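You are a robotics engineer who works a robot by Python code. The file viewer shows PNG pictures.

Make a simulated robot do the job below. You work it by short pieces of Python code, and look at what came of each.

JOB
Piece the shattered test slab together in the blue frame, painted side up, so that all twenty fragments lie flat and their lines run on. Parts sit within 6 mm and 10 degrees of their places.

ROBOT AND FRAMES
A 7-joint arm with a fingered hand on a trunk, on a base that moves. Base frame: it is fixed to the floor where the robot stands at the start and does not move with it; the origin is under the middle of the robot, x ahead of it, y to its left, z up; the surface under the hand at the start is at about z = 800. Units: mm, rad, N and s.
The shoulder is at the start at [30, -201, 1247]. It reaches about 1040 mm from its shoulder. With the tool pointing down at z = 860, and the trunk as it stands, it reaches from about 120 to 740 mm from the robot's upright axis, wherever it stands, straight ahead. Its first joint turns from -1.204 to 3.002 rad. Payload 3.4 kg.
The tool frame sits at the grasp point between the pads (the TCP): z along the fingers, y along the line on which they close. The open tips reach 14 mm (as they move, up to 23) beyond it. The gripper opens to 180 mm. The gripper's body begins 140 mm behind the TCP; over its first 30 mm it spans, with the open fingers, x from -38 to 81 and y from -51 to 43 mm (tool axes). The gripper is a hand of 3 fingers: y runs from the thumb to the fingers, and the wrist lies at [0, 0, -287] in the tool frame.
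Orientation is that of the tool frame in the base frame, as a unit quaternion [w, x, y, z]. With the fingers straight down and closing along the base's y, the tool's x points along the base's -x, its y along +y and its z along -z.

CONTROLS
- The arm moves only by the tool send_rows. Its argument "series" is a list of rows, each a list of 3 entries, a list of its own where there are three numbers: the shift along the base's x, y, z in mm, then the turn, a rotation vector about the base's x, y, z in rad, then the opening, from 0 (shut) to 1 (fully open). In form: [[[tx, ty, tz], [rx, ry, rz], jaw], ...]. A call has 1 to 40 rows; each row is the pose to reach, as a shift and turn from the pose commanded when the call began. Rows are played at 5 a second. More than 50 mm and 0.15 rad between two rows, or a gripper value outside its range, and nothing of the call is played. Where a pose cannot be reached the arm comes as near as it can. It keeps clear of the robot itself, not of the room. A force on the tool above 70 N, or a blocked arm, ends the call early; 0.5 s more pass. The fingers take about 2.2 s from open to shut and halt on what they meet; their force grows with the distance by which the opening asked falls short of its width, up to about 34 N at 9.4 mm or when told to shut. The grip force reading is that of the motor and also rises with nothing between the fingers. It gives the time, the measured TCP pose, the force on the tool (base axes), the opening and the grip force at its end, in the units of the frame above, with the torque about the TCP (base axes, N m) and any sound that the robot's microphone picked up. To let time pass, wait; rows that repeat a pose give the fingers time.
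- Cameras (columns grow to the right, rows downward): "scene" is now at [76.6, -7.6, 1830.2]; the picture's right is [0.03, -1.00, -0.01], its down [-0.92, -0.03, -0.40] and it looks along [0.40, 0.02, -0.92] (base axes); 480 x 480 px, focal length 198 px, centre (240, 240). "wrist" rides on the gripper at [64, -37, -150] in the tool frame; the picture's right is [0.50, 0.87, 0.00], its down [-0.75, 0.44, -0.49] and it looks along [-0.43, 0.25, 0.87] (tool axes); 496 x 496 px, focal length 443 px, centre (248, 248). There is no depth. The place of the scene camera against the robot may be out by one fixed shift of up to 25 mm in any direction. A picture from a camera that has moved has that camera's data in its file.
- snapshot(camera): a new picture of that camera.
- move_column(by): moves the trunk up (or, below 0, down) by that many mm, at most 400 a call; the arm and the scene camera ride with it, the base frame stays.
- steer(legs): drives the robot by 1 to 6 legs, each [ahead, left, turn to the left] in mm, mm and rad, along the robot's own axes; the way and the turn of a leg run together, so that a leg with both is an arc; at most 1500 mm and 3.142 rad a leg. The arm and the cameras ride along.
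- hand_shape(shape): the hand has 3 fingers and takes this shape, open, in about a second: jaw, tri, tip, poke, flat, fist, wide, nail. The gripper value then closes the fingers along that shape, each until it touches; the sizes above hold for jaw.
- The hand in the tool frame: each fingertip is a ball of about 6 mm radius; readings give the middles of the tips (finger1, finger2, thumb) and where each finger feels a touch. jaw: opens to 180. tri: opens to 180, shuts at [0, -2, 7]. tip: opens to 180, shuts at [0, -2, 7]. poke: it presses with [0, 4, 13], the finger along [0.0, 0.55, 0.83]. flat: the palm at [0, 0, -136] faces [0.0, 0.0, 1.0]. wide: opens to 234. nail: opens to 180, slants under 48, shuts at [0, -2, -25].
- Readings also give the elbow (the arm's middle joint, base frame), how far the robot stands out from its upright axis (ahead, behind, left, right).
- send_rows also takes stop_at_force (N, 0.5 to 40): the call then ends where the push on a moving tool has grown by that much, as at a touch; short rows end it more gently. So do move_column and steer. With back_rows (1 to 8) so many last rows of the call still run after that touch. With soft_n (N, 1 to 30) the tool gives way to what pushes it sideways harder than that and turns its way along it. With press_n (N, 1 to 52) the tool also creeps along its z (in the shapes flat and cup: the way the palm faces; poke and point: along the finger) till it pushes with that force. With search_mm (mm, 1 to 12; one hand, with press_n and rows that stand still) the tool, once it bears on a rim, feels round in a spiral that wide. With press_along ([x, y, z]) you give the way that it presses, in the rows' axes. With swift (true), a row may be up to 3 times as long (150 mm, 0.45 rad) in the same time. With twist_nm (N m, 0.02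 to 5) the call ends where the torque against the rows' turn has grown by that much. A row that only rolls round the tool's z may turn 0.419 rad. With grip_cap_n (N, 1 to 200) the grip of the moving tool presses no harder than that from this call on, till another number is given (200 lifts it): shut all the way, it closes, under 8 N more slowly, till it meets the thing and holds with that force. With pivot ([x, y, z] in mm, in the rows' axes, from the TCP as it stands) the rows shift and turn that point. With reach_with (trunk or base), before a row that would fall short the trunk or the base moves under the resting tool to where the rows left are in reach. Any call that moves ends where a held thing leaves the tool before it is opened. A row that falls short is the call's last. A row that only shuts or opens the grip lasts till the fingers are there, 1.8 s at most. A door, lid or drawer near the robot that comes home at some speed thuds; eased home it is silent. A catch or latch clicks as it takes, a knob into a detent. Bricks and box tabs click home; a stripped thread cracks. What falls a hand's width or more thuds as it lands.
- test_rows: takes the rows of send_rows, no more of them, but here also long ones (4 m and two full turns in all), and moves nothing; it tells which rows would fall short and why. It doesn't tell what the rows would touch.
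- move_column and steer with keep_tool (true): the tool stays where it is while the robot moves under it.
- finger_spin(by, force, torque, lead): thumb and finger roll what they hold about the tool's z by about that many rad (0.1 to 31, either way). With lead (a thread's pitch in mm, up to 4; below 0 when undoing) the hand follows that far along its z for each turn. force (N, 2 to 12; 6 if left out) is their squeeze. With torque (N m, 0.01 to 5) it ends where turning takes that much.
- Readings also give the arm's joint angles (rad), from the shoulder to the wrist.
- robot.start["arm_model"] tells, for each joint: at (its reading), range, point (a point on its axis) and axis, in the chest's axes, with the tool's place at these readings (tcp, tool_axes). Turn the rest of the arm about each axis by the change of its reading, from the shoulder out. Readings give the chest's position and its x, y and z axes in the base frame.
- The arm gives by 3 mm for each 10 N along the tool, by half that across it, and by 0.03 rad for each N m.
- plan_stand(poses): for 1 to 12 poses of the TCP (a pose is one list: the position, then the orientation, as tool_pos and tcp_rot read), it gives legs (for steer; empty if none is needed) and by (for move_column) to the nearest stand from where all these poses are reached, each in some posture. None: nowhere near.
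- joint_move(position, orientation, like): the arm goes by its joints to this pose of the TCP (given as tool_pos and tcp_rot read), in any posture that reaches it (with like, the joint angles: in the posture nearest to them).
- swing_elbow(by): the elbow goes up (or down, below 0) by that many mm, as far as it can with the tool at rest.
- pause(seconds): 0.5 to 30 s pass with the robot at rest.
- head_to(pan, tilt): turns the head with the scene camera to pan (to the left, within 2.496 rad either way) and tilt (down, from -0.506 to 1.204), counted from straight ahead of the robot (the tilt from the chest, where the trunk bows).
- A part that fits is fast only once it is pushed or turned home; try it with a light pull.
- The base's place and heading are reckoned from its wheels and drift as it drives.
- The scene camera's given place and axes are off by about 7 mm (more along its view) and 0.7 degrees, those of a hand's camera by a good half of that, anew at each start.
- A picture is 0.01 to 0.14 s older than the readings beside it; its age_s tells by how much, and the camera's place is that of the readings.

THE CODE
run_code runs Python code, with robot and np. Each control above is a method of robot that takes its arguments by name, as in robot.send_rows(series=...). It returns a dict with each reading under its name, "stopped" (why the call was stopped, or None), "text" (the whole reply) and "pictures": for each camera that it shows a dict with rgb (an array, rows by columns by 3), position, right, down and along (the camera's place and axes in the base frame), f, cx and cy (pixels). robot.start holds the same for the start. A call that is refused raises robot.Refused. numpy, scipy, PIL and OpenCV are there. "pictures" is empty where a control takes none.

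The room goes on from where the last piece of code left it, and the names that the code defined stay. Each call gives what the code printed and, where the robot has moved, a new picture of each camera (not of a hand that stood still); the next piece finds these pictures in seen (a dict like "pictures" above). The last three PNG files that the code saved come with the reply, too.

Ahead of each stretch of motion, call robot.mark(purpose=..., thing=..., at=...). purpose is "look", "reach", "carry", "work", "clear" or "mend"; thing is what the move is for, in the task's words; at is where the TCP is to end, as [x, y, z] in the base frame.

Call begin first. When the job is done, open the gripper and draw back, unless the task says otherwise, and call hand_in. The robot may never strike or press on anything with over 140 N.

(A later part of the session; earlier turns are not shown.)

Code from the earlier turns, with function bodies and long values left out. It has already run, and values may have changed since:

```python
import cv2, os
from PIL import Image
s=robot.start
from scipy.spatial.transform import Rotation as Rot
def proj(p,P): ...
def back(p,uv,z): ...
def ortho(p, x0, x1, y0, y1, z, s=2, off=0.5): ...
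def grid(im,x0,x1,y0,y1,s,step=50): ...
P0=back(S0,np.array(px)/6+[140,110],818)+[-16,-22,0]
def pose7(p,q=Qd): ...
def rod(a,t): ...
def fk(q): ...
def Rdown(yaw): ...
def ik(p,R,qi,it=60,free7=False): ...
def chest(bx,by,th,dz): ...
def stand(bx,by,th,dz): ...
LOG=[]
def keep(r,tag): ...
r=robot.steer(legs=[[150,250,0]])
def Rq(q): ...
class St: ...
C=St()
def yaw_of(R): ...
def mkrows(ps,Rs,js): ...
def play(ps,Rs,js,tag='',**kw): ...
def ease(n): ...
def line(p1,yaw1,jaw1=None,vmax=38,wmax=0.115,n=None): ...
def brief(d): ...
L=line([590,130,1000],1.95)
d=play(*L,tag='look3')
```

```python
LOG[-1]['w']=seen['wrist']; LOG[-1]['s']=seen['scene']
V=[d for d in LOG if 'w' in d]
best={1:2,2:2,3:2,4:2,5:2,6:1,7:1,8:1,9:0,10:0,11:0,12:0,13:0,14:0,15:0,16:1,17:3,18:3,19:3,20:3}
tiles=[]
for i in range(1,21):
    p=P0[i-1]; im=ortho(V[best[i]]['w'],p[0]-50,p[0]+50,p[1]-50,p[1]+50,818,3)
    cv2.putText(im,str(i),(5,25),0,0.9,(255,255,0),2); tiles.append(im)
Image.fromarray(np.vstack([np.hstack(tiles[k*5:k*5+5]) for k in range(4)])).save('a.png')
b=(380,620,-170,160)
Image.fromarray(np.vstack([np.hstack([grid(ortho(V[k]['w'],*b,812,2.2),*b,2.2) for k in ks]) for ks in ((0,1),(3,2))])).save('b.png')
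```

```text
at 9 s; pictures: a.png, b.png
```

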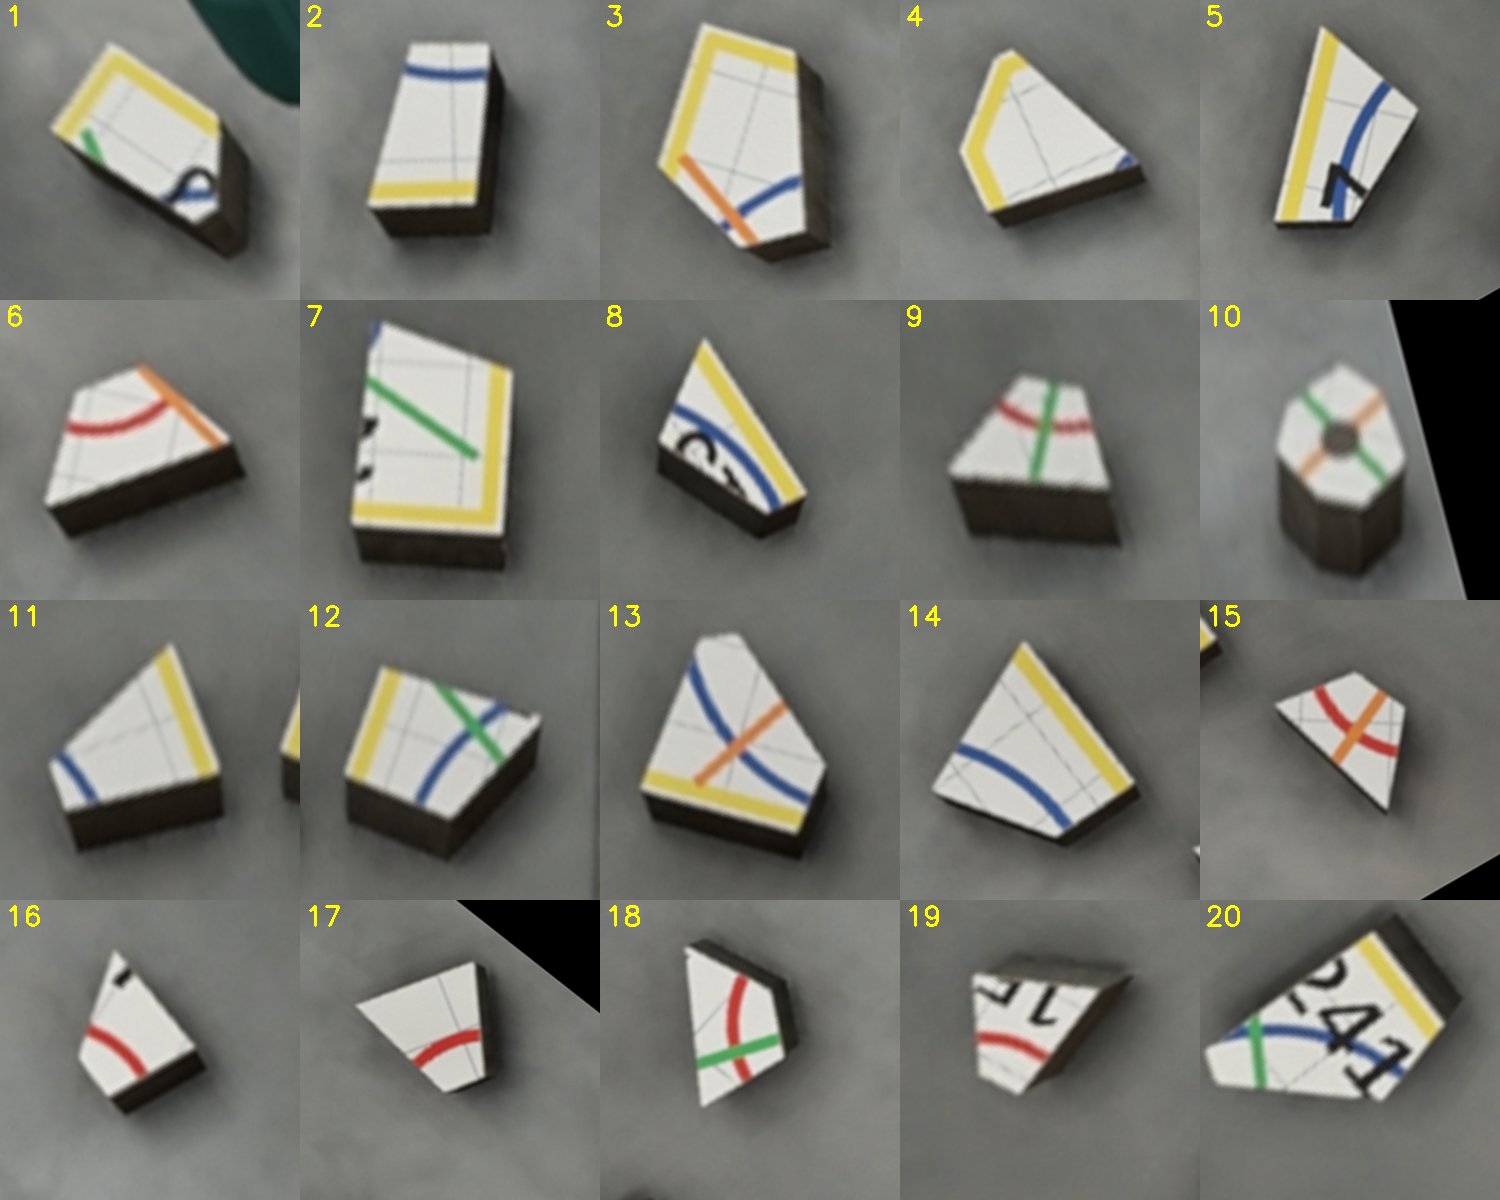

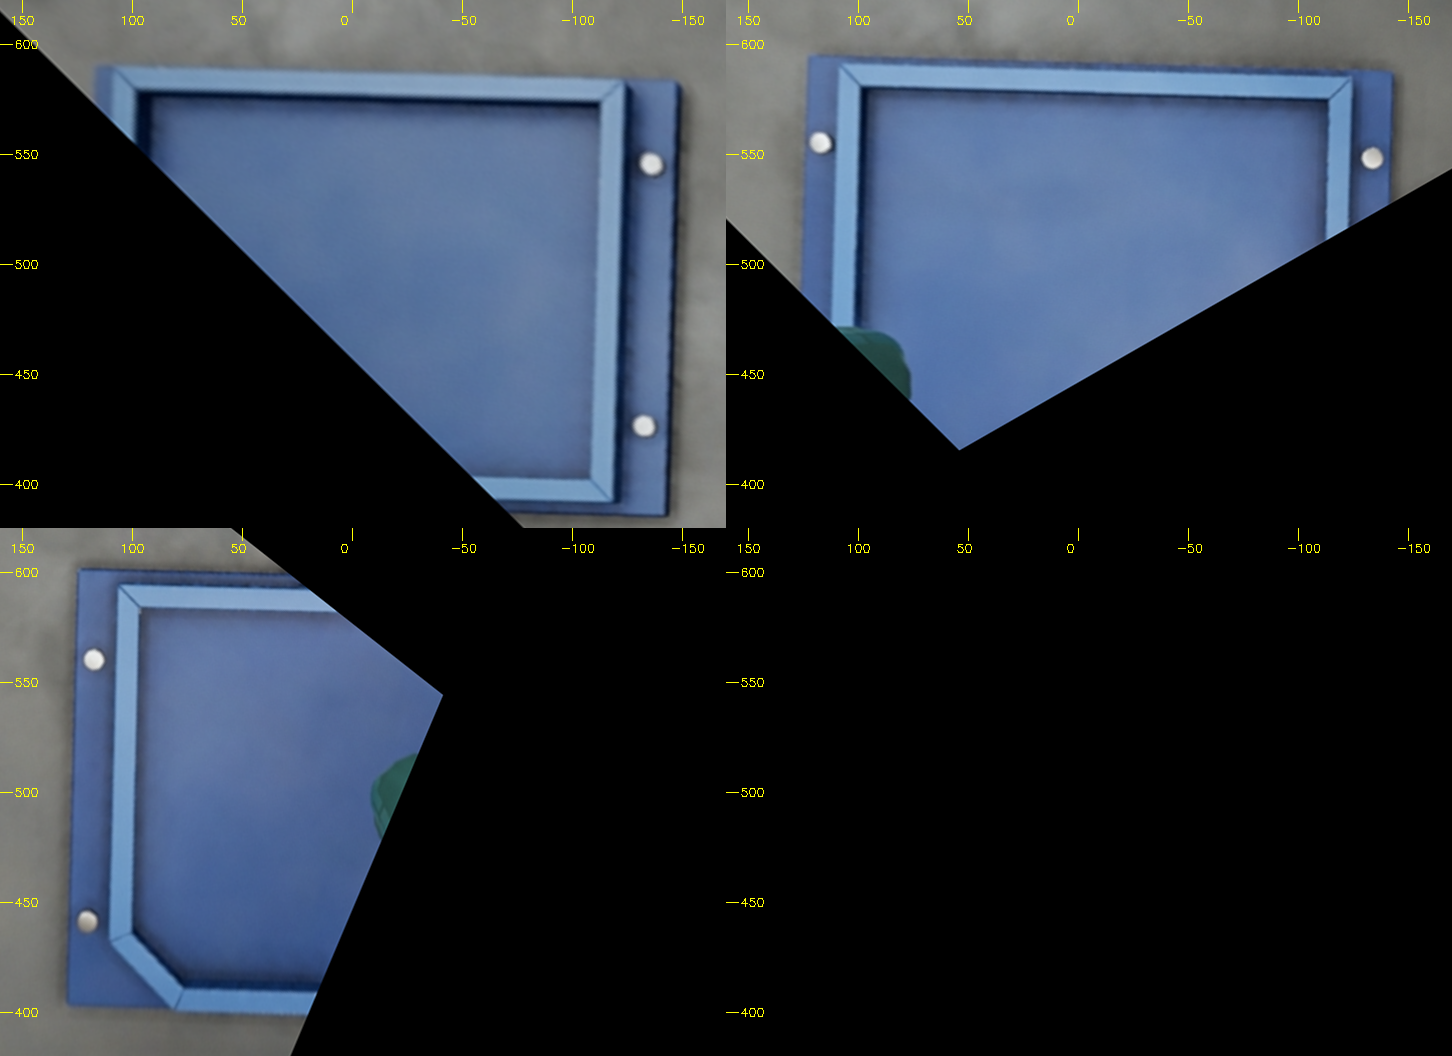

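```python
from scipy.ndimage import map_coordinates
from scipy.optimize import least_squares
init={1:[(110,43),(220,115),(219,205),(192,222),(51,130)],2:[(411,44),(490,43),(476,203),(369,207)],3:[(703,23),(798,51),(806,231),(744,247),(658,164)],
4:[(1013,49),(1138,163),(991,212),(960,150),(996,57)],5:[(1322,26),(1418,110),(1351,221),(1275,220)],6:[(143,365),(231,441),(46,504),(77,391)],
7:[(378,320),(513,371),(502,533),(352,523)],8:[(705,338),(806,494),(772,513),(658,440)],9:[(1022,375),(1083,387),(1110,489),(949,472)],
10:[(1340,362),(1380,388),(1406,457),(1365,505),(1320,498),(1277,448),(1290,405)],11:[(172,643),(220,773),(66,810),(50,764)],12:[(384,666),(543,716),(451,819),(346,775)],
13:[(700,637),(738,633),(826,765),(799,833),(641,789)],14:[(1025,642),(1135,783),(1058,838),(932,790)],15:[(1356,671),(1405,707),(1387,811),(1274,706)],
16:[(116,950),(195,1047),(110,1097),(78,1055)],17:[(475,962),(486,1076),(446,1092),(356,1005)],18:[(686,946),(772,988),(785,1056),(702,1107)],
19:[(973,974),(1098,989),(1020,1094),(979,1075)],20:[(1374,931),(1444,1023),(1382,1101),(1217,1084),(1204,1050)]}
def area(P): return 0.5*np.sum(P[:,0]*np.roll(P[:,1],-1)-P[:,1]*np.roll(P[:,0],-1))
def centroid(P):
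    Q=np.roll(P,-1,0); c=P[:,0]*Q[:,1]-P[:,1]*Q[:,0]; return ((P+Q)*c[:,None]).sum(0)/(3*c.sum())
POLY={}
for i,v in init.items():
    v=np.array(v,float)-[((i-1)%5)*300,((i-1)//5)*300]
    P=np.c_[P0[i-1][0]+50-v[:,1]/3,P0[i-1][1]+50-v[:,0]/3]
    if area(P)<0: P=P[::-1]
    POLY[i]=P
def z3(P,z): return np.c_[P,np.full(len(P),z)]
def edge_pts(cam,P3,rng=3.0,margin=2.0,step=1.0,minin=165,mincon=45):
    """sub-pixel points (image coords) of the bright top face's edges; P3 ccw 3D polygon"""
    img=cam['rgb'].astype(float); Rch=img[...,0]; uv=proj(cam,P3); cen=uv.mean(0); out=[]
    ts=np.arange(-rng-3,rng+3.01,0.25)
    for k in range(len(uv)):
        a,b=uv[k],uv[(k+1)%len(uv)]; L=np.linalg.norm(b-a); t=(b-a)/L; n=np.array([t[1],-t[0]])
        if n@((a+b)/2-cen)<0: n=-n
        m=min(margin,L*0.3); ss=np.arange(m,L-m+1e-6,step); pts=[]
        for s_ in ss:
            c=a+t*s_; X=c+ts[:,None]*n
            if X.min()<1.5 or X.max()>494.5: continue
            pr=map_coordinates(Rch,[X[:,1]-.5,X[:,0]-.5],order=1)
            g=pr[:-6]-pr[6:]; tc=ts[3:-3]; g[np.abs(tc)>rng]=-1
            j=np.argmax(g)+3
            if j-10<0 or j+11>len(pr): continue
            hi=pr[j-10:j-6].mean(); lo=pr[j+7:j+11].mean()
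            if hi<minin or hi-lo<mincon: continue
            o=X[j+10]; oc=img[int(o[1]),int(o[0])]
            if oc[1]-oc[0]>14 and oc[1]>oc[2]-8: continue   # teal finger
            mid=(hi+lo)/2; seg=pr[j-6:j+7]; w=np.where((seg[:-1]>=mid)&(seg[1:]<mid))[0]
            if len(w)!=1: continue
            w=w[0]; tt=ts[j-6+w]+0.25*(seg[w]-mid)/(seg[w]-seg[w+1])
            pts.append(c+tt*n)
        out.append(np.array(pts).reshape(-1,2))
    return out
def fitline(X,a,b):
    t=(b-a)/np.linalg.norm(b-a); n=np.array([t[1],-t[0]]); c=(a+b)/2
    if len(X)<2: return n,n@c
    s_=(X-c)@t; e=(X-c)@n; w=np.ones(len(X)); sol=np.array([np.median(e),0])
    for _ in range(8):
        res=e-sol[0]-sol[1]*s_; w=1/(1+(res/0.25)**2)
        A=np.c_[np.ones(len(X)),s_]; sol=np.linalg.solve(A.T@(A*w[:,None])+np.diag([1e-3,4.0]),A.T@(w*e))
    t2=t+sol[1]*n; t2/=np.linalg.norm(t2); n2=np.array([t2[1],-t2[0]])
    return n2,n2@(c+sol[0]*n)
def from_lines(Ls): return np.array([np.linalg.solve([Ls[k-1][0],Ls[k][0]],[Ls[k-1][1],Ls[k][1]]) for k in range(len(Ls))])
def refine(cam,P,z,it=2,rng=2.5):
    for _ in range(it):
        E=edge_pts(cam,z3(P,z),rng=rng)
        P=from_lines([fitline(back(cam,E[k],z)[:,:2],P[k],P[(k+1)%len(P)]) for k in range(len(P))])
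    return P,E
tiles=[]
for i in POLY:
    cam=V[best[i]]['w']; POLY[i],E=refine(cam,POLY[i],818); P=POLY[i]
    ed=np.roll(P,-1,0)-P; an=np.degrees(np.arctan2(ed[:,1],ed[:,0])); ia=180-((an-np.roll(an,1))%360)
    print(i,'len',np.linalg.norm(ed,axis=1).round(1),'ang',ia.round(0),'n',[len(e) for e in E],'A',round(area(P)))
    p=P0[i-1]; im=ortho(cam,p[0]-50,p[0]+50,p[1]-50,p[1]+50,818,3)
    q=np.c_[(p[1]+50-P[:,1])*3,(p[0]+50-P[:,0])*3]-.5
    cv2.polylines(im,[(q*16).astype('i4')],True,(255,0,255),1,cv2.LINE_AA,4)
    for k in range(len(q)): cv2.putText(im,str(k),tuple(((q[k]+q[(k+1)%len(q)])/2*1.2-q.mean(0)*.2+[-5,5]).astype(int).tolist()),0,0.55,(0,255,255),1)
    cv2.putText(im,str(i),(5,25),0,0.9,(255,255,0),2); tiles.append(im)
print(sum(area(P) for P in POLY.values()))
Image.fromarray(np.vstack([np.hstack(tiles[k*5:k*5+5]) for k in range(4)])).save('a.png')
```

```text
1 len [57.2  9.2 30.8 44.3 35.8] ang [ 88. 115. 124. 122.  90.] n [29, 6, 16, 27, 29] A 1906
2 len [36.3 53.8 26.7 56.6] ang [ 73.  97.  84. 105.] n [34, 41, 23, 46] A 1699
3 len [39.3 22.2 60.1 32.7 49.8] ang [117. 120. 102. 110.  91.] n [32, 21, 54, 26, 49] A 2636
4 len [33.6 22.7 53.6 56.8  6.4] ang [134. 135.  96.  60. 115.] n [34, 21, 57, 53, 4] A 1736
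5 len [26.  43.2 43.2 67.5] ang [ 76. 122. 100.  63.] n [27, 50, 50, 85] A 1772
6 len [40.6 67.9 39.3 24.2] ang [127.  55.  59. 119.] n [30, 60, 26, 19] A 1537
7 len [50.8 54.8 49.8 69.3] ang [ 88.  90. 107.  76.] n [46, 39, 41, 39] A 3066
8 len [43.7 15.2 62.9 38.2] ang [100. 121.  82.  57.] n [36, 9, 60, 28] A 1298
9 len [55.6 34.2 20.7 42.1] ang [ 56.  70. 118. 116.] n [35, 14, 9, 25] A 1283
10 len [15.3 20.8 15.6 21.  25.  15.9 22.9] ang [143. 123. 144. 122. 115. 145. 107.] n [5, 9, 9, 9, 7, 8, 11] A 1344
11 len [16.9 53.6 46.7 57.6] ang [114.  97.  83.  67.] n [8, 43, 29, 41] A 1685
12 len [38.9 46.2 57.  38.2] ang [ 93. 110.  64.  92.] n [28, 33, 38, 26] A 1930
13 len [54.7 24.8 53.  13.  54.1] ang [ 83.  97. 124. 113. 122.] n [52, 15, 43, 9, 40] A 2470
14 len [44.8 32.3 60.6 59.4] ang [ 79. 125.  86.  70.] n [46, 29, 62, 58] A 2281
15 len [51.7 34.8 20.5 29.1] ang [ 65.  57. 116. 123.] n [66, 40, 24, 33] A 1005
16 len [16.7 33.7 42.6 38.2] ang [124.  97.  80.  58.] n [12, 33, 32, 34] A 971
17 len [41.6 14.5 38.9 42.5] ang [ 65. 115. 106.  75.] n [55, 17, 59, 59] A 1072
18 len [32.5 23.1 32.4 54.7] ang [ 64. 110. 129.  57.] n [33, 21, 37, 59] A 1094
19 len [15.2 44.4 43.1 33.5] ang [121. 101.  59.  79.] n [12, 36, 28, 31] A 1040
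20 len [11.7 55.9 32.9 39.1 69. ] ang [107. 115. 123. 103.  92.] n [8, 44, 23, 41, 40] A 2578
34401.180875530095
at 9 s; pictures: a.png
```

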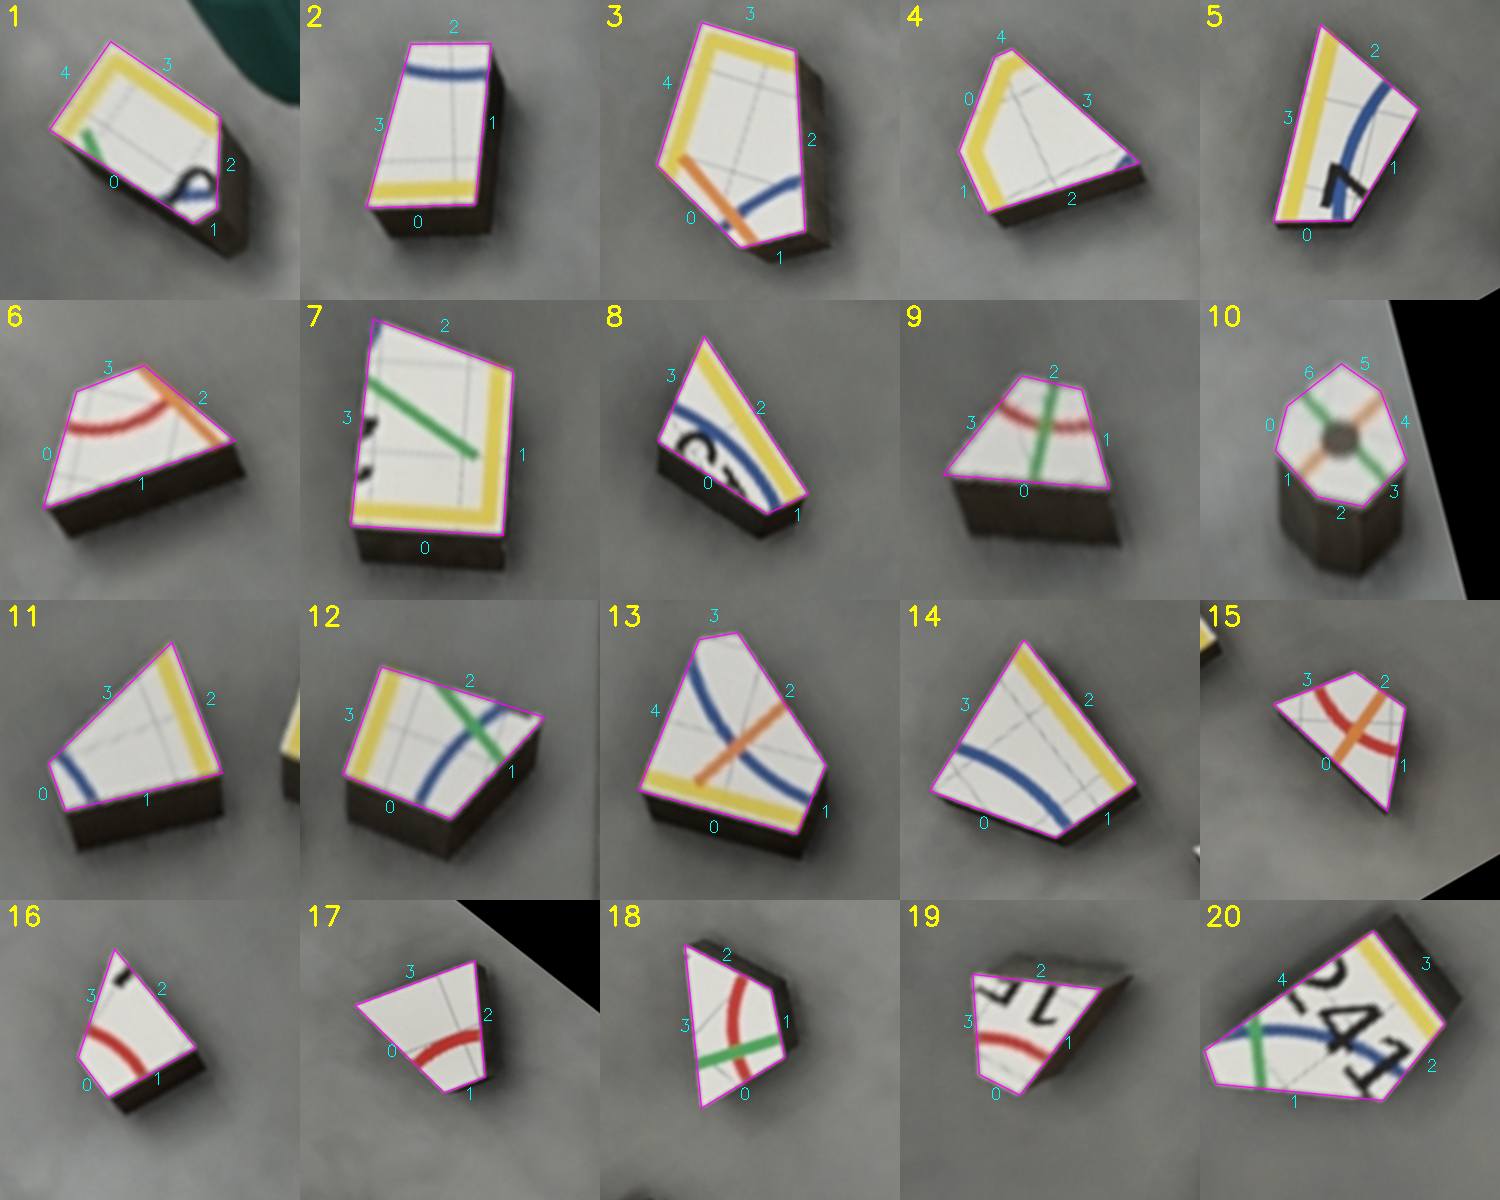

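```python
def corr(cam,c6,dp=None):
    Rc=np.c_[cam['right'],cam['down'],cam['along']]; u,_,vt=np.linalg.svd(Rc); Rc=u@vt
    pos=cam['position']+Rc@c6[:3]; R=Rc@Rot.from_rotvec(c6[3:6]).as_matrix()
    if dp is not None:
        pos=pos+dp[:3]; R=Rot.from_rotvec(dp[3:6]).as_matrix()@R
    return dict(cam,position=pos,right=R[:,0],down=R[:,1],along=R[:,2])
def Rz2(a): return np.array([[np.cos(a),-np.sin(a)],[np.sin(a),np.cos(a)]])
def frame_poly(W,H,ch,off=0):
    # frame coords: u along base x (H), v along base y (W); ccw, inner outline grown by off
    h,w=H/2+off,W/2+off; c=ch+off*(2-np.sqrt(2))
    return np.array([[h,-w],[h,w],[-h+c,w],[-h,w-c],[-h,-w]])
def gen_edge(cam,A,B,ins,ch=1,rng=3.0,margin=4,step=2.0,mincon=14,chk=None):
    img=cam['rgb'].astype(float); I=img[...,ch]
    if min((A-cam['position'])@cam['along'],(B-cam['position'])@cam['along'])<20: return np.zeros((0,2))
    a,b,c0=proj(cam,np.array([A,B,ins])); L=np.linalg.norm(b-a); t=(b-a)/L; n=np.array([t[1],-t[0]])
    if n@(a-c0)<0: n=-n
    ts=np.arange(-rng-3,rng+3.01,0.25); pts=[]
    for s_ in np.arange(margin,L-margin,step):
        c=a+t*s_; X=c+ts[:,None]*n
        if X.min()<2 or X.max()>494: continue
        pr=np.mean([map_coordinates(I,[X[:,1]-.5+t[1]*o,X[:,0]-.5+t[0]*o],order=1) for o in(-.7,0,.7)],0)
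        g=pr[:-6]-pr[6:]; tc=ts[3:-3]; g[np.abs(tc)>rng]=-99; j=np.argmax(g)+3
        if j-9<0 or j+10>len(pr): continue
        hi=pr[j-9:j-5].mean(); lo=pr[j+6:j+10].mean()
        if hi-lo<mincon: continue
        ci=img[int(X[j-8][1]),int(X[j-8][0])]; co=img[int(X[j+9][1]),int(X[j+9][0])]
        if chk is not None and not chk(ci,co): continue
        mid=(hi+lo)/2; seg=pr[j-6:j+7]; w=np.where((seg[:-1]>=mid)&(seg[1:]<mid))[0]
        if len(w)!=1: continue
        w=w[0]; pts.append(c+(ts[j-6+w]+0.25*(seg[w]-mid)/(seg[w]-seg[w+1]))*n)
    return np.array(pts).reshape(-1,2)
bluechk=lambda ci,co: ci[2]-ci[0]>45 and ci[1]>115 and co[2]-co[1]>8
def frame_edges(cam,fp,dims,zw,rng=3.0):
    W,H,ch,tw=dims; out=[]
    Pi=frame_poly(W,H,ch)@Rz2(fp[2]).T+fp[:2]; Po=frame_poly(W,H,ch,tw)@Rz2(fp[2]).T+fp[:2]
    for s_,(Pa,Pb) in enumerate(((Pi,Po),(Po,Pi))):
        for k in range(5):
            k2=(k+1)%5
            out.append(gen_edge(cam,np.r_[Pa[k],zw],np.r_[Pa[k2],zw],np.r_[(Pb[k]+Pb[k2])/2,zw],rng=rng,chk=bluechk))
    return out
def lines_of(P):
    e=np.roll(P,-1,0)-P; n=np.c_[e[:,1],-e[:,0]]/np.linalg.norm(e,axis=1)[:,None]; return n,(n*P).sum(1)
def frame_res(cam,E,fp,dims,zw):
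    W,H,ch,tw=dims; res=[]
    for s_,off in enumerate((0,tw)):
        n,d=lines_of(frame_poly(W,H,ch,off)@Rz2(fp[2]).T+fp[:2])
        for k in range(5):
            X=E[s_*5+k]
            if len(X): res.append(back(cam,X,zw)[:,:2]@n[k]-d[k])
    return np.concatenate(res) if res else np.zeros(0)
dims=np.array([213,173,23,10.]); FE={}
for k,fp in ((0,[489,-6,-0.023]),(1,[492,-6,-0.023]),(3,[496,-7,-0.023])):
    fp=np.array(fp,float); cam=V[k]['w']
    for rng in (4,2.5,2):
        E=frame_edges(cam,fp,dims,812,rng)
        sol=least_squares(lambda x:frame_res(cam,E,x,dims,812),fp,loss='soft_l1',f_scale=.3); fp=sol.x
    FE[k]=(E,fp); print(k,fp,[len(e) for e in E],np.std(sol.fun))
    rr=frame_res(cam,E,fp,dims,812); ix=np.cumsum([0]+[len(e) for e in E]); print([round(float(np.median(rr[ix[j]:ix[j+1]])),2) if ix[j+1]>ix[j] else None for j in range(10)])
# piece observations in the other views
def white_mask(im): 
    return ((im[...,0]>160)&(im[...,1]>120)).astype('u1')
def locate(cam,P,z,R=12):
    c=centroid(P); s_=2; b=(c[0]-60,c[0]+60,c[1]-60,c[1]+60); im=ortho(cam,*b,z,s_); m=white_mask(im).astype('f4')
    t=np.zeros_like(m); q=np.c_[(b[3]-P[:,1])*s_,(b[1]-P[:,0])*s_]-.5; cv2.fillPoly(t,[(q*16).astype('i4')],1.0,8,4)
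    k=int(R*s_); cc=cv2.matchTemplate(m,t[k:-k,k:-k]-0.35,cv2.TM_CCORR); j=np.unravel_index(np.argmax(cc),cc.shape)
    return P-np.array([j[0]-k,j[1]-k])/s_, cc.max()/(0.65*t.sum())
OBS=[]
for k,v in enumerate(V):
    for i,P in POLY.items():
        d_=z3(P,818)-v['w']['position']
        if (d_@v['w']['along']).min()<50: continue
        uv=proj(v['w'],z3(P,818))
        if uv.min()<-3 or uv.max()>499: continue
        P2,sc=locate(v['w'],P,818)
        if sc<0.55: continue
        P3,E=refine(v['w'],P2,818)
        OBS.append((k,i,E)); print(k,i,round(sc,2),(P3-P).mean(0).round(1),round(np.sqrt(area(P3)/area(P)),4))
```

```text
0 [ 4.90552704e+02 -4.65244002e+00 -2.67190486e-02] [76, 5, 0, 20, 82, 0, 5, 0, 20, 93] 0.2971758415185305
[-0.18, -1.15, None, -0.46, -0.07, None, -0.78, None, -0.9, 0.04]
1 [ 4.91619928e+02 -5.27074725e+00 -2.81082300e-02] [117, 68, 0, 0, 40, 127, 67, 0, 0, 43] 0.15969942516720093
[0.12, 0.12, None, None, 0.35, -0.12, 0.19, None, None, 0.19]
3 [ 4.95065514e+02 -7.78644243e+00 -2.35071321e-02] [63, 85, 15, 36, 0, 61, 93, 19, 0, 0] 0.3594740868073154
[0.13, 0.23, -1.12, 0.08, None, -0.26, -0.12, -1.01, None, None]
0 6 0.89 [-3.1 -1.2] 1.012
0 9 0.75 [ 0. -0.] 1.0
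0 10 0.79 [-0. -0.] 0.9998
0 11 0.88 [-0. -0.] 1.0
0 12 0.77 [-0.  0.] 1.0
0 13 0.85 [-0.  0.] 1.0
0 14 0.87 [-0.  0.] 1.0
0 15 0.82 [0. 0.] 1.0
0 16 0.84 [-2.3 -1.2] 1.0081
0 17 0.87 [-6.1 -1.5] 1.0147
1 2 0.91 [-0.3  3.1] 1.0157
1 3 0.94 [0.2 3.1] 1.0079
1 4 0.97 [0.1 3.4] 1.0095
1 5 0.82 [0.1 3.8] 1.0117
1 6 0.9 [0. 0.] 1.0
1 7 0.88 [0. 0.] 1.0
1 8 0.69 [0. 0.] 1.0
1 16 0.84 [0. 0.] 1.0
1 17 0.92 [-3.7  0.9] 1.0112
2 1 0.87 [0. 0.] 1.0
2 2 0.89 [-0.  0.] 1.0
2 3 0.93 [-0.  0.] 1.0
2 4 0.96 [ 0. -0.] 1.0
2 5 0.79 [-0. -0.] 1.0
3 17 0.86 [-0.  0.] 1.0
3 18 0.76 [-0. -0.] 1.0
3 19 0.74 [0. 0.] 1.0002
3 20 0.69 [-0. -0.] 1.0
at 9 s; pictures: none, as the robot has not moved
```

```python
def compress(X):
    """robust line through image points -> two points and a weight"""
    if len(X)<4: return None
    c=np.median(X,0); t=np.linalg.svd(X-X.mean(0))[2][0]; n=np.array([t[1],-t[0]]); s_=(X-c)@t; e=(X-c)@n; sol=np.array([np.median(e),0.])
    A=np.c_[np.ones(len(X)),s_]
    for _ in range(10):
        w=1/(1+((e-A@sol)/0.25)**2); sol=np.linalg.solve(A.T@(A*w[:,None])+1e-6*np.eye(2),A.T@(w*e))
    m=(w*s_).sum()/w.sum(); sd=np.sqrt((w*(s_-m)**2).sum()/w.sum())
    pts=np.array([c+t*x+n*(sol[0]+sol[1]*x) for x in(m-sd,m+sd)])
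    return pts, 1/np.sqrt(0.08**2+0.35**2/(w.sum()/2))
def line_px(cam,X,n,d,z):
    """signed pixel distance (outward +) of image points X from the world line n.x=d at height z"""
    f0=back(cam,X,z)[:,:2]@n-d; fx=back(cam,X+[1,0],z)[:,:2]@n-d-f0; fy=back(cam,X+[0,1],z)[:,:2]@n-d-f0
    return f0/np.hypot(fx,fy)
class Par:
    def __init__(s): s.x=[];s.ix={};s.pr=[];s.sg=[]
    def add(s,k,v,sg=None,pr=None):
        v=np.atleast_1d(np.array(v,float)); s.ix[k]=slice(len(s.x),len(s.x)+len(v)); s.x+=list(v); s.pr+=list(v if pr is None else np.broadcast_to(pr,v.shape)); s.sg+=list(np.broadcast_to(1e3 if sg is None else sg,v.shape))
def solve(par,blocks,it=8,verbose=False):
    x=np.array(par.x); pr=np.array(par.pr); sg=np.array(par.sg); N=len(x)
    for k in range(it):
        Hs=np.diag(1/sg**2); g=(x-pr)/sg**2; RES=[]
        for keys,fn in blocks:
            a=[x[par.ix[q]].copy() for q in keys]; r0=fn(*a); idx=np.concatenate([np.arange(N)[par.ix[q]] for q in keys]); J=[]
            for j in range(len(a)):
                for m in range(len(a[j])):
                    a[j][m]+=1e-5; J.append((fn(*a)-r0)/1e-5); a[j][m]-=1e-5
            J=np.array(J).T; w=1/np.sqrt(1+(r0/(2 if k>1 else 10))**2) 
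            Hs[np.ix_(idx,idx)]+=J.T@(J*w[:,None]); g[idx]+=J.T@(w*r0); RES.append(r0)
        dx=-np.linalg.solve(Hs,g); x+=dx
        if k>2 and np.abs(dx).max()<2e-3: break
    sd=np.sqrt(np.diag(np.linalg.inv(Hs)))
    return {k:x[v] for k,v in par.ix.items()},{k:sd[v] for k,v in par.ix.items()},RES
def backs(cam,X,z):
    # batched: world xy of X and its pixel derivatives
    B=back(cam,np.stack([X,X+[1,0],X+[0,1]]),z)[...,:2]; return B[0],B[1]-B[0],B[2]-B[0]
def pack(E):
    X=[];K=[];Wt=[]
    for k,e in enumerate(E):
        c=compress(e)
        if c is not None: X+=list(c[0]);K+=[k,k];Wt+=[c[1]]*2
    return np.array(X).reshape(-1,2),np.array(K,int),np.array(Wt)
def poly_res(cam,pk,n,d,z,bias=0):
    X,K,Wt=pk; B,Bx,By=backs(cam,X,z); nn=n[K]
    return (((B*nn).sum(1)-d[K])/np.hypot((Bx*nn).sum(1),(By*nn).sum(1))-bias)*Wt
def frame_lines(fp,dims):
    W,H,ch,tw=dims
    n,d=lines_of(frame_poly(W,H,ch)@Rz2(fp[2]).T+fp[:2]); return np.r_[-n,n],np.r_[-d,d+tw]
def standfix(cam,b):
    R=rod([0,0,1],b[2]); o=np.array([600,0,0.])
    return dict(cam,position=R@(cam['position']-o)+o+[b[0],b[1],0],right=R@cam['right'],down=R@cam['down'],along=R@cam['along'])
par=Par(); par.add('c',np.zeros(6),[3,3,3,.005,.005,.005]); par.add('zt',818,10); par.add('zw',812,10); par.add('fp',FE[1][1]); par.add('dims',dims); par.add('b0',np.zeros(3),[5,5,.01]); par.add('b1',np.zeros(3),1e-4); par.add('bias',0,.15); par.add('biasf',0,.15)
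for k in range(4): par.add(('v',k),np.zeros(6),[.3,.3,.3,.0007,.0007,.0007])
CEN={i:centroid(P) for i,P in POLY.items()}
for i,P in POLY.items():
    n,d=lines_of(P-CEN[i]); par.add(('s',i),np.r_[np.arctan2(n[:,1],n[:,0]),d],np.r_[[.1]*len(d),[20]*len(d)])
blocks=[]
for k,i,E in OBS:
    def fn(c,v,b,sh,zt,bias,k=k,i=i,pk=pack(E)):
        m=len(sh)//2; n=np.c_[np.cos(sh[:m]),np.sin(sh[:m])]
        return poly_res(standfix(corr(V[k]['w'],c,v),b),pk,n,sh[m:]+n@CEN[i],zt[0],bias[0])
    blocks.append((['c',('v',k),'b0' if k==0 else 'b1',('s',i),'zt','bias'],fn))
for k in FE:
    def fn(c,v,b,fp,dm,zw,bias,k=k,pk=pack(FE[k][0])):
        return poly_res(standfix(corr(V[k]['w'],c,v),b),pk,*frame_lines(fp,dm),zw[0],bias[0])
    blocks.append((['c',('v',k),'b0' if k==0 else 'b1','fp','dims','zw','biasf'],fn))
X,SD,RES=solve(par,blocks)
np.set_printoptions(suppress=True,precision=4,linewidth=160)
for k in X:
    if k[0]!='s': print(k,X[k],'+-',SD[k])
print([round(float(np.sqrt(np.mean(r**2))),1) for r in RES])
```

```text
c [ 1.5984  0.74    1.2993 -0.0032 -0.0038  0.0056] +- [0.5122 1.3968 2.4195 0.0009 0.0013 0.0015]
zt [821.4482] +- [2.7993]
zw [817.2586] +- [2.8005]
fp [493.9082  -4.8553  -0.0332] +- [0.3457 0.3383 0.0016]
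dims [210.74   170.9821  24.438    9.0394] +- [0.388  0.3538 0.1592 0.1448]
b0 [0.9583 2.9818 0.0003] +- [0.8449 0.8036 0.001 ]
b1 [-0. -0.  0.] +- [0.0001 0.0001 0.0001]
bias [0.4018] +- [0.045]
biasf [0.3706] +- [0.0853]
('v', 0) [ 0.0035  0.0107  0.1658  0.0004 -0.0002  0.    ] +- [0.2995 0.2995 0.2605 0.0006 0.0006 0.0007]
('v', 1) [ 0.048  -0.1027 -0.1934 -0.0007  0.0001  0.0009] +- [0.2932 0.294  0.2439 0.0005 0.0006 0.0005]
('v', 2) [-0.0397  0.0969 -0.0605  0.0002  0.     -0.0001] +- [0.2937 0.2946 0.2651 0.0007 0.0007 0.0005]
('v', 3) [-0.0117 -0.0141  0.0803 -0.0001  0.0001 -0.001 ] +- [0.2989 0.2989 0.2417 0.0007 0.0007 0.0005]
[0.3, 0.0, 0.0, 0.0, 0.0, 0.0, 0.0, 0.0, 0.6, 0.3, 0.2, 0.5, 0.3, 0.5, 0.2, 0.0, 0.0, 0.3, 0.2, 0.0, 0.1, 0.2, 0.1, 0.2, 0.1, 0.0, 0.0, 0.0, 0.7, 0.8, 0.8]
at 9 s; pictures: none, as the robot has not moved
```

```python
GAM=2.2
def lin(x): return (x/255.)**GAM
def edge_pts(cam,P3,rng=3.0,margin=2.0,step=1.0,minin=160,mincon=40):
    img=cam['rgb'].astype(float); Rch=lin(img[...,0]); uv=proj(cam,P3); cen=uv.mean(0); out=[]
    ts=np.arange(-rng-3.5,rng+3.51,0.25); ung=lambda v:255*v**(1/GAM)
    for k in range(len(uv)):
        a,b=uv[k],uv[(k+1)%len(uv)]; L=np.linalg.norm(b-a); t=(b-a)/L; n=np.array([t[1],-t[0]])
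        if n@((a+b)/2-cen)<0: n=-n
        m=min(margin,L*0.3); ss=np.arange(m,L-m+1e-6,step); pts=[]
        for s_ in ss:
            c=a+t*s_; X=c+ts[:,None]*n
            if X.min()<1.5 or X.max()>494.5: continue
            pr=map_coordinates(Rch,[X[:,1]-.5,X[:,0]-.5],order=1)
            g=pr[:-6]-pr[6:]; tc=ts[3:-3]; g[np.abs(tc)>rng]=-1
            j=np.argmax(g)+3
            if j-12<0 or j+13>len(pr): continue
            hi=pr[j-11:j-6].max(); lo=pr[j+7:j+12].min()
            if ung(hi)<minin or ung(hi)-ung(lo)<mincon: continue
            o=X[j+12]; oc=img[int(o[1]),int(o[0])]
            if oc[1]-oc[0]>14 and oc[1]>oc[2]-8: continue
            mid=(hi+lo)/2; seg=pr[j-6:j+7]; w=np.where((seg[:-1]>=mid)&(seg[1:]<mid))[0]
            if len(w)!=1: continue
            w=w[0]; tt=ts[j-6+w]+0.25*(seg[w]-mid)/(seg[w]-seg[w+1])
            pts.append(c+tt*n)
        out.append(np.array(pts).reshape(-1,2))
    return out
def gen_edge(cam,A,B,ins,ch=1,rng=3.0,margin=4,step=2.0,mincon=0.04,chk=None):
    img=cam['rgb']; 
    if '_lin' not in cam or cam['_lin'][0] is not img: cam['_lin']=(img,lin(img[...,ch].astype(float)))
    I=cam['_lin'][1]
    da,db=(A-cam['position'])@cam['along'],(B-cam['position'])@cam['along']
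    if max(da,db)<40: return np.zeros((0,2))
    if da<40: A=A+(B-A)*(40-da)/(db-da)
    if db<40: B=B+(A-B)*(40-db)/(da-db)
    nn=np.cross(B-A,[0,0,1]); nn/=np.linalg.norm(nn); nn*=np.sign(nn@(ins-A))
    a,b,c0=proj(cam,np.array([A,B,(A+B)/2+nn*3])); L=np.linalg.norm(b-a); t=(b-a)/L; n=np.array([t[1],-t[0]])
    if n@(a-c0)<0: n=-n
    ts=np.arange(-rng-3,rng+3.01,0.25); pts=[]
    for s_ in np.arange(margin,L-margin,step):
        c=a+t*s_
        if c.min()<2 or c.max()>494: continue
        X=c+ts[:,None]*n
        if X.min()<2 or X.max()>494: continue
        pr=np.mean([map_coordinates(I,[X[:,1]-.5+t[1]*o,X[:,0]-.5+t[0]*o],order=1) for o in(-.7,0,.7)],0)
        g=pr[:-6]-pr[6:]; tc=ts[3:-3]; g[np.abs(tc)>rng]=-99; j=np.argmax(g)+3
        if j-10<0 or j+11>len(pr): continue
        hi=pr[j-10:j-6].mean(); lo=pr[j+7:j+11].mean()
        if hi-lo<mincon: continue
        ci=img[int(X[j-9][1]),int(X[j-9][0])].astype(float); co=img[int(X[j+9][1]),int(X[j+9][0])].astype(float)
        if chk is not None and not chk(ci,co): continue
        mid=(hi+lo)/2; seg=pr[j-6:j+7]; w=np.where((seg[:-1]>=mid)&(seg[1:]<mid))[0]
        if len(w)!=1: continue
        w=w[0]; pts.append(c+(ts[j-6+w]+0.25*(seg[w]-mid)/(seg[w]-seg[w+1]))*n)
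    return np.array(pts).reshape(-1,2)
def shape_poly(sh):
    m=len(sh)//2; return from_lines([(np.array([np.cos(sh[k]),np.sin(sh[k])]),sh[m+k]) for k in range(m)])
def vcam(k): return standfix(corr(V[k]['w'],X['c'],X[('v',k)]),X['b0' if k==0 else 'b1'])
blocks=[]
for k,i,_ in OBS:
    E=edge_pts(vcam(k),z3(shape_poly(X[('s',i)])+CEN[i],X['zt'][0]),rng=2)
    def fn(c,v,b,sh,zt,bias,k=k,i=i,pk=pack(E)):
        m=len(sh)//2; n=np.c_[np.cos(sh[:m]),np.sin(sh[:m])]
        return poly_res(standfix(corr(V[k]['w'],c,v),b),pk,n,sh[m:]+n@CEN[i],zt[0],bias[0])
    blocks.append((['c',('v',k),'b0' if k==0 else 'b1',('s',i),'zt','bias'],fn))
for k in FE:
    def fn(c,v,b,fp,dm,zw,bias,k=k,pk=pack(frame_edges(vcam(k),X['fp'],X['dims'],X['zw'][0],2))):
        return poly_res(standfix(corr(V[k]['w'],c,v),b),pk,*frame_lines(fp,dm),zw[0],bias[0])
    blocks.append((['c',('v',k),'b0' if k==0 else 'b1','fp','dims','zw','biasf'],fn))
X,SD,RES=solve(par,blocks)
for k in X:
    if k[0] not in 'sv': print(k,X[k],'+-',SD[k])
print([round(float(np.sqrt(np.mean(r**2))),1) for r in RES])
SH={i:shape_poly(X[('s',i)]) for i in POLY}
print(sum(area(P) for P in SH.values()), area(frame_poly(*X['dims'][:3])))
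# layout
Wd,Hd,chm=X['dims'][:3]; FP=frame_poly(Wd,Hd,chm); fn_,fd_=lines_of(FP)  # 0 far,1 left,2 chamfer,3 near,4 right
BORD={1:[(3,3),(4,4)],12:[(3,4)],14:[(2,4)],3:[(3,4),(4,0)],5:[(3,0)],20:[(3,0)],7:[(0,0),(1,1)],2:[(0,1)],11:[(2,1)],4:[(4,1),(0,2),(1,3)],13:[(0,3)],8:[(2,3)]}
ADJ=[(1,0,12,2),(12,0,14,1),(14,3,3,2),(3,0,5,2),(5,0,20,2),(20,4,7,3),(7,2,2,3),(2,1,11,1),(11,3,4,3),(4,2,13,4),(13,1,8,1),(8,3,1,2),
 (10,0,17,1),(10,1,15,2),(10,2,19,0),(10,3,9,2),(10,4,6,3),(10,5,16,0),(10,6,18,1),(17,0,15,3),(15,1,19,1),(19,3,9,3),(9,1,6,0),(6,2,16,1),(16,3,18,2),(18,0,17,2)]
def xf(P,p): return P@Rz2(p[2]).T+p[:2]
def edge(P,k): return P[k],P[(k+1)%len(P)]
def mate(Pa,ka,Pb,kb,end):
    a0,a1=edge(Pa,ka); b0,b1=edge(Pb,kb); th=np.arctan2(*(a0-a1)[::-1])-np.arctan2(*(b1-b0)[::-1]); R=Rz2(th)
    return np.r_[(a0-R@b1) if end==0 else (a1-R@b0),th]
G={}
th=np.arctan2(*(FP[4]-FP[3])[::-1])-np.arctan2(*(SH[1][4]-SH[1][3])[::-1]); G[1]=np.r_[FP[4]-Rz2(th)@SH[1][4]+[1,1],th]
for a,ka,b,kb in ADJ[:11]: G[b]=mate(xf(SH[a],G[a]),ka,SH[b],kb,0)
GI={10:np.zeros(3)}
for a,ka,b,kb in ADJ[12:19]: GI[b]=mate(SH[10],ka,SH[b],kb,0)
def texture(i,pose,b,s_,cam=None):
    xs=b[1]-(np.arange(int((b[1]-b[0])*s_))+.5)/s_; ys=b[3]-(np.arange(int((b[3]-b[2])*s_))+.5)/s_
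    XX,YY=np.meshgrid(xs,ys,indexing='ij'); L=(np.stack([XX,YY],-1)-pose[:2])@Rz2(pose[2]); n,d=lines_of(SH[i]); m=((L@n.T-d)<0).all(-1)
    cam=vcam(best[i]); Wp=L+CEN[i]; uv=proj(cam,np.concatenate([Wp,np.full(XX.shape+(1,),X['zt'][0])],-1))-.5
    return cv2.remap(cam['rgb'],uv[...,0].astype('f4'),uv[...,1].astype('f4'),cv2.INTER_CUBIC),m
def draw(G,s_=4,b=(-95,95,-115,115),lab=True):
    im=np.zeros((int((b[1]-b[0])*s_),int((b[3]-b[2])*s_),3),'u1')+np.array([40,60,110],'u1')
    for i,p in G.items():
        t,m=texture(i,p,b,s_); im[m]=t[m]
    tp=lambda P:np.c_[(b[3]-P[:,1])*s_,(b[1]-P[:,0])*s_]
    cv2.polylines(im,[(tp(FP)*16).astype('i4')],True,(255,255,255),1,cv2.LINE_AA,4)
    if lab:
        for i,p in G.items(): cv2.putText(im,str(i),tuple((tp(p[None,:2])[0]+[-10,5]).astype(int).tolist()),0,0.7,(200,0,200),2)
    return im
Image.fromarray(np.hstack([draw(G,3.3),draw(GI,3.3)])).save('a.png')
```

```text
c [ 1.5211  0.728   1.3337 -0.0033 -0.0035  0.0055] +- [0.5129 1.3968 2.4195 0.0009 0.0013 0.0015]
zt [821.6007] +- [2.7993]
zw [817.5209] +- [2.8005]
fp [493.8788  -4.8462  -0.033 ] +- [0.3455 0.3383 0.0016]
dims [210.6898 170.9894  24.4123   9.0159] +- [0.3877 0.3528 0.1574 0.1433]
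b0 [0.9761 3.0523 0.0002] +- [0.8453 0.8036 0.001 ]
b1 [-0. -0.  0.] +- [0.0001 0.0001 0.0001]
bias [0.2591] +- [0.0453]
biasf [0.1523] +- [0.0845]
[0.3, 0.0, 0.0, 0.0, 0.0, 0.0, 0.0, 0.0, 0.5, 0.5, 0.2, 0.4, 0.2, 0.3, 0.2, 0.0, 0.1, 0.3, 0.2, 0.0, 0.1, 0.2, 0.1, 0.1, 0.1, 0.0, 0.0, 0.0, 0.5, 0.6, 0.6]
31891.27090285394 35727.74142657728
at 9 s; pictures: a.png
```

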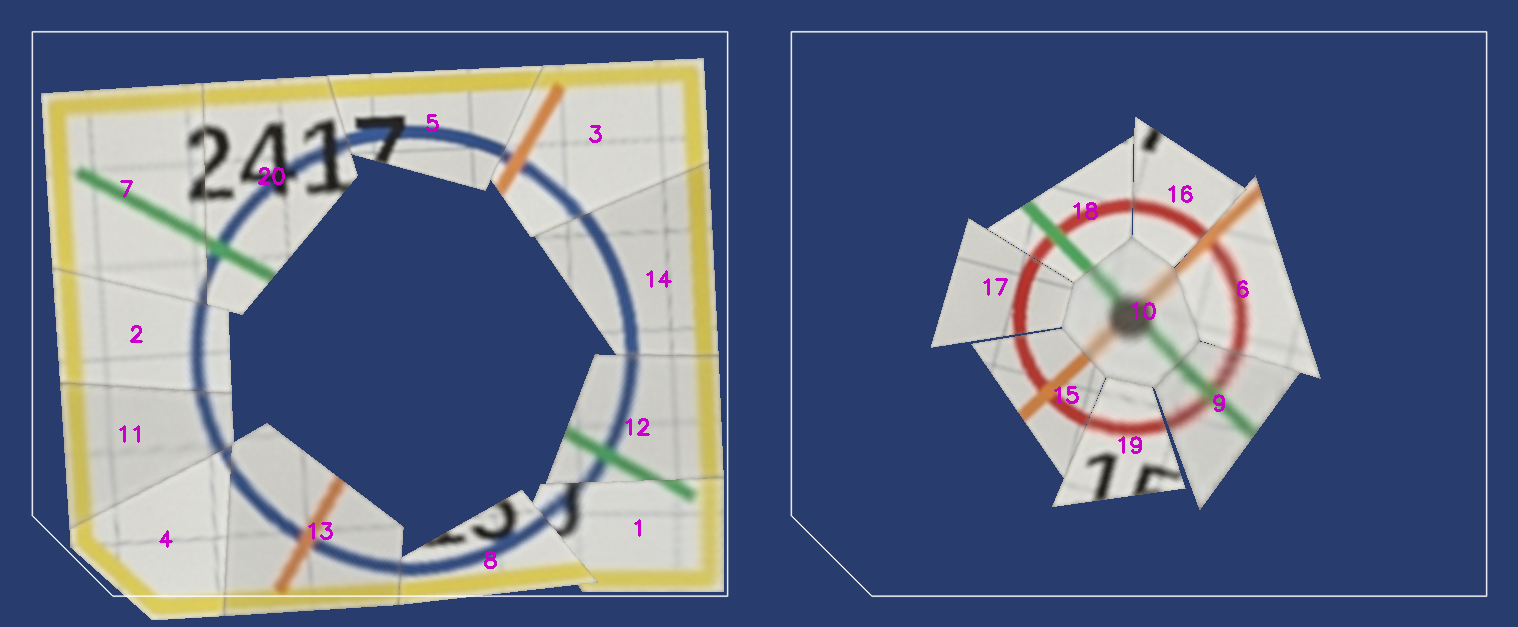

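```python
ADJ2=ADJ+[(18,3,20,1),(16,2,5,1),(6,1,3,1),(6,1,14,0),(9,0,12,1),(9,0,1,1),(19,2,8,0),(15,0,13,2),(17,3,2,2),(17,3,11,0),(17,0,13,3),(17,2,20,0),(16,3,20,2),(6,2,5,2),(6,0,12,0),(9,3,8,3),(19,1,13,1)]
a=np.radians(14)
for i,p in GI.items(): G[i]=np.r_[Rz2(a)@p[:2]+[-4,-6],p[2]+a]
ids=sorted(G)
def overlap_gap(Pa,ka,Pb,kb):
    a0,a1=edge(Pa,ka); b0,b1=edge(Pb,kb); L=np.linalg.norm(a1-a0); t=(a1-a0)/L; n=np.array([t[1],-t[0]])
    s0,s1=(b1-a0)@t,(b0-a0)@t; e0,e1=(b1-a0)@n,(b0-a0)@n; lo,hi=max(0,s0),min(L,s1)
    return np.array([e0+(e1-e0)*(s_-s0)/(s1-s0) for s_ in(lo,hi)]),hi-lo
def layres(x):
    Ps={i:xf(SH[i],x[3*j:3*j+3]) for j,i in enumerate(ids)}; g,m=x[60:62]; r=[]
    for a,ka,b,kb in ADJ2: r+=list(overlap_gap(Ps[a],ka,Ps[b],kb)[0]-g)
    for i,l in BORD.items():
        for k,w in l: r+=[fd_[w]-v@fn_[w]-m for v in edge(Ps[i],k)]
    return np.array(r)
x0=np.r_[np.concatenate([G[i] for i in ids]),2,2]
sol=least_squares(layres,x0); sol=least_squares(layres,sol.x,loss='soft_l1',f_scale=.2)
G={i:sol.x[3*j:3*j+3] for j,i in enumerate(ids)}; print('gap, margin',sol.x[60:],'rms',np.std(sol.fun),np.abs(sol.fun).max())
for j,a in enumerate(ADJ2): print(a,sol.fun[2*j:2*j+2].round(2),end='; ')
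print(sol.fun[2*len(ADJ2):].round(2))
Image.fromarray(draw(G,5.5)).save('a.png')
for i in ids: print(i,G[i].round(2),CEN[i].round())
```

```text
gap, margin [1.9244 1.7287] rms 0.16996351511170868 1.438188288539062
(1, 0, 12, 2) [-0.27  1.44]; (12, 0, 14, 1) [-0.13  0.24]; (14, 3, 3, 2) [0.02 0.04]; (3, 0, 5, 2) [0.06 0.07]; (5, 0, 20, 2) [-0.19  0.06]; (20, 4, 7, 3) [-0.07  0.18]; (7, 2, 2, 3) [-0.07  0.04]; (2, 1, 11, 1) [-0.02 -0.01]; (11, 3, 4, 3) [ 0.02 -0.05]; (4, 2, 13, 4) [-0.11 -0.01]; (13, 1, 8, 1) [-0.3   0.41]; (8, 3, 1, 2) [-0.28  0.15]; (10, 0, 17, 1) [ 0.12 -0.02]; (10, 1, 15, 2) [0.01 0.01]; (10, 2, 19, 0) [ 0.1  -0.04]; (10, 3, 9, 2) [-0.2   0.31]; (10, 4, 6, 3) [-0.01  0.15]; (10, 5, 16, 0) [ 0.11 -0.11]; (10, 6, 18, 1) [ 0.08 -0.04]; (17, 0, 15, 3) [-0.03 -0.05]; (15, 1, 19, 1) [-0.06 -0.03]; (19, 3, 9, 3) [-0.06 -0.09]; (9, 1, 6, 0) [-0.28  0.07]; (6, 2, 16, 1) [-0.05  0.25]; (16, 3, 18, 2) [-0.1   0.07]; (18, 0, 17, 2) [ 0.08 -0.1 ]; (18, 3, 20, 1) [-0.07  0.08]; (16, 2, 5, 1) [-0.02  0.11]; (6, 1, 3, 1) [ 0.05 -0.04]; (6, 1, 14, 0) [ 0.02 -0.02]; (9, 0, 12, 1) [ 0.05 -0.09]; (9, 0, 1, 1) [-0.04  0.01]; (19, 2, 8, 0) [-0.04 -0.01]; (15, 0, 13, 2) [-0.01 -0.04]; (17, 3, 2, 2) [0.01 0.02]; (17, 3, 11, 0) [ 0.15 -0.08]; (17, 0, 13, 3) [ 0.28 -0.14]; (17, 2, 20, 0) [-0.08  0.06]; (16, 3, 20, 2) [0.06 0.1 ]; (6, 2, 5, 2) [-0.12 -0.1 ]; (6, 0, 12, 0) [ 0.03 -0.03]; (9, 3, 8, 3) [0.   0.03]; (19, 1, 13, 1) [-0.01 -0.05]; [ 0.12 -0.06  0.04 -0.11 -0.13  0.08 -0.03  0.06  0.02  0.1   0.07 -0.07  0.09 -0.05 -0.05  0.02 -0.06  0.03 -0.02  0.11 -0.07  0.09  0.01  0.02 -0.03 -0.11
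  0.11 -0.05  0.03 -0.08  0.04 -0.04  0.   -0.05]
1 [-64.9  -78.65  -2.54] [997. 368.]
2 [ 6.34 78.52 -1.59] [945. 256.]
3 [ 61.45 -70.41  -1.27] [855. 329.]
4 [-60.16  73.84   1.15] [844. 225.]
5 [ 67.19 -19.13  -1.33] [791. 129.]
6 [ 13.31 -41.51  -4.49] [773.  46.]
7 [52.48 78.58 -3.07] [820. -65.]
8 [-74.33 -28.     4.14] [ 737. -152.]
9 [-24.14 -43.17   1.26] [ 827. -222.]
10 [ -2.09 -10.01   0.25] [ 925. -354.]
11 [-25.53  84.59   2.79] [ 701. -291.]
12 [-31.76 -76.57  -2.79] [ 709. -368.]
13 [-60.55  27.48   0.27] [ 598. -304.]
14 [ 14.88 -84.88  -0.65] [ 465. -268.]
15 [-34.14   7.12   0.04] [ 425. -348.]
16 [ 37.   -11.93   0.57] [671.  14.]
17 [-7.01 37.06  1.2 ] [668. 176.]
18 [24.   16.18 -0.84] [572. 205.]
19 [-44.25 -17.34   3.67] [535. 350.]
20 [53.63 34.76  0.92] [475. 252.]
at 9 s; pictures: a.png
```

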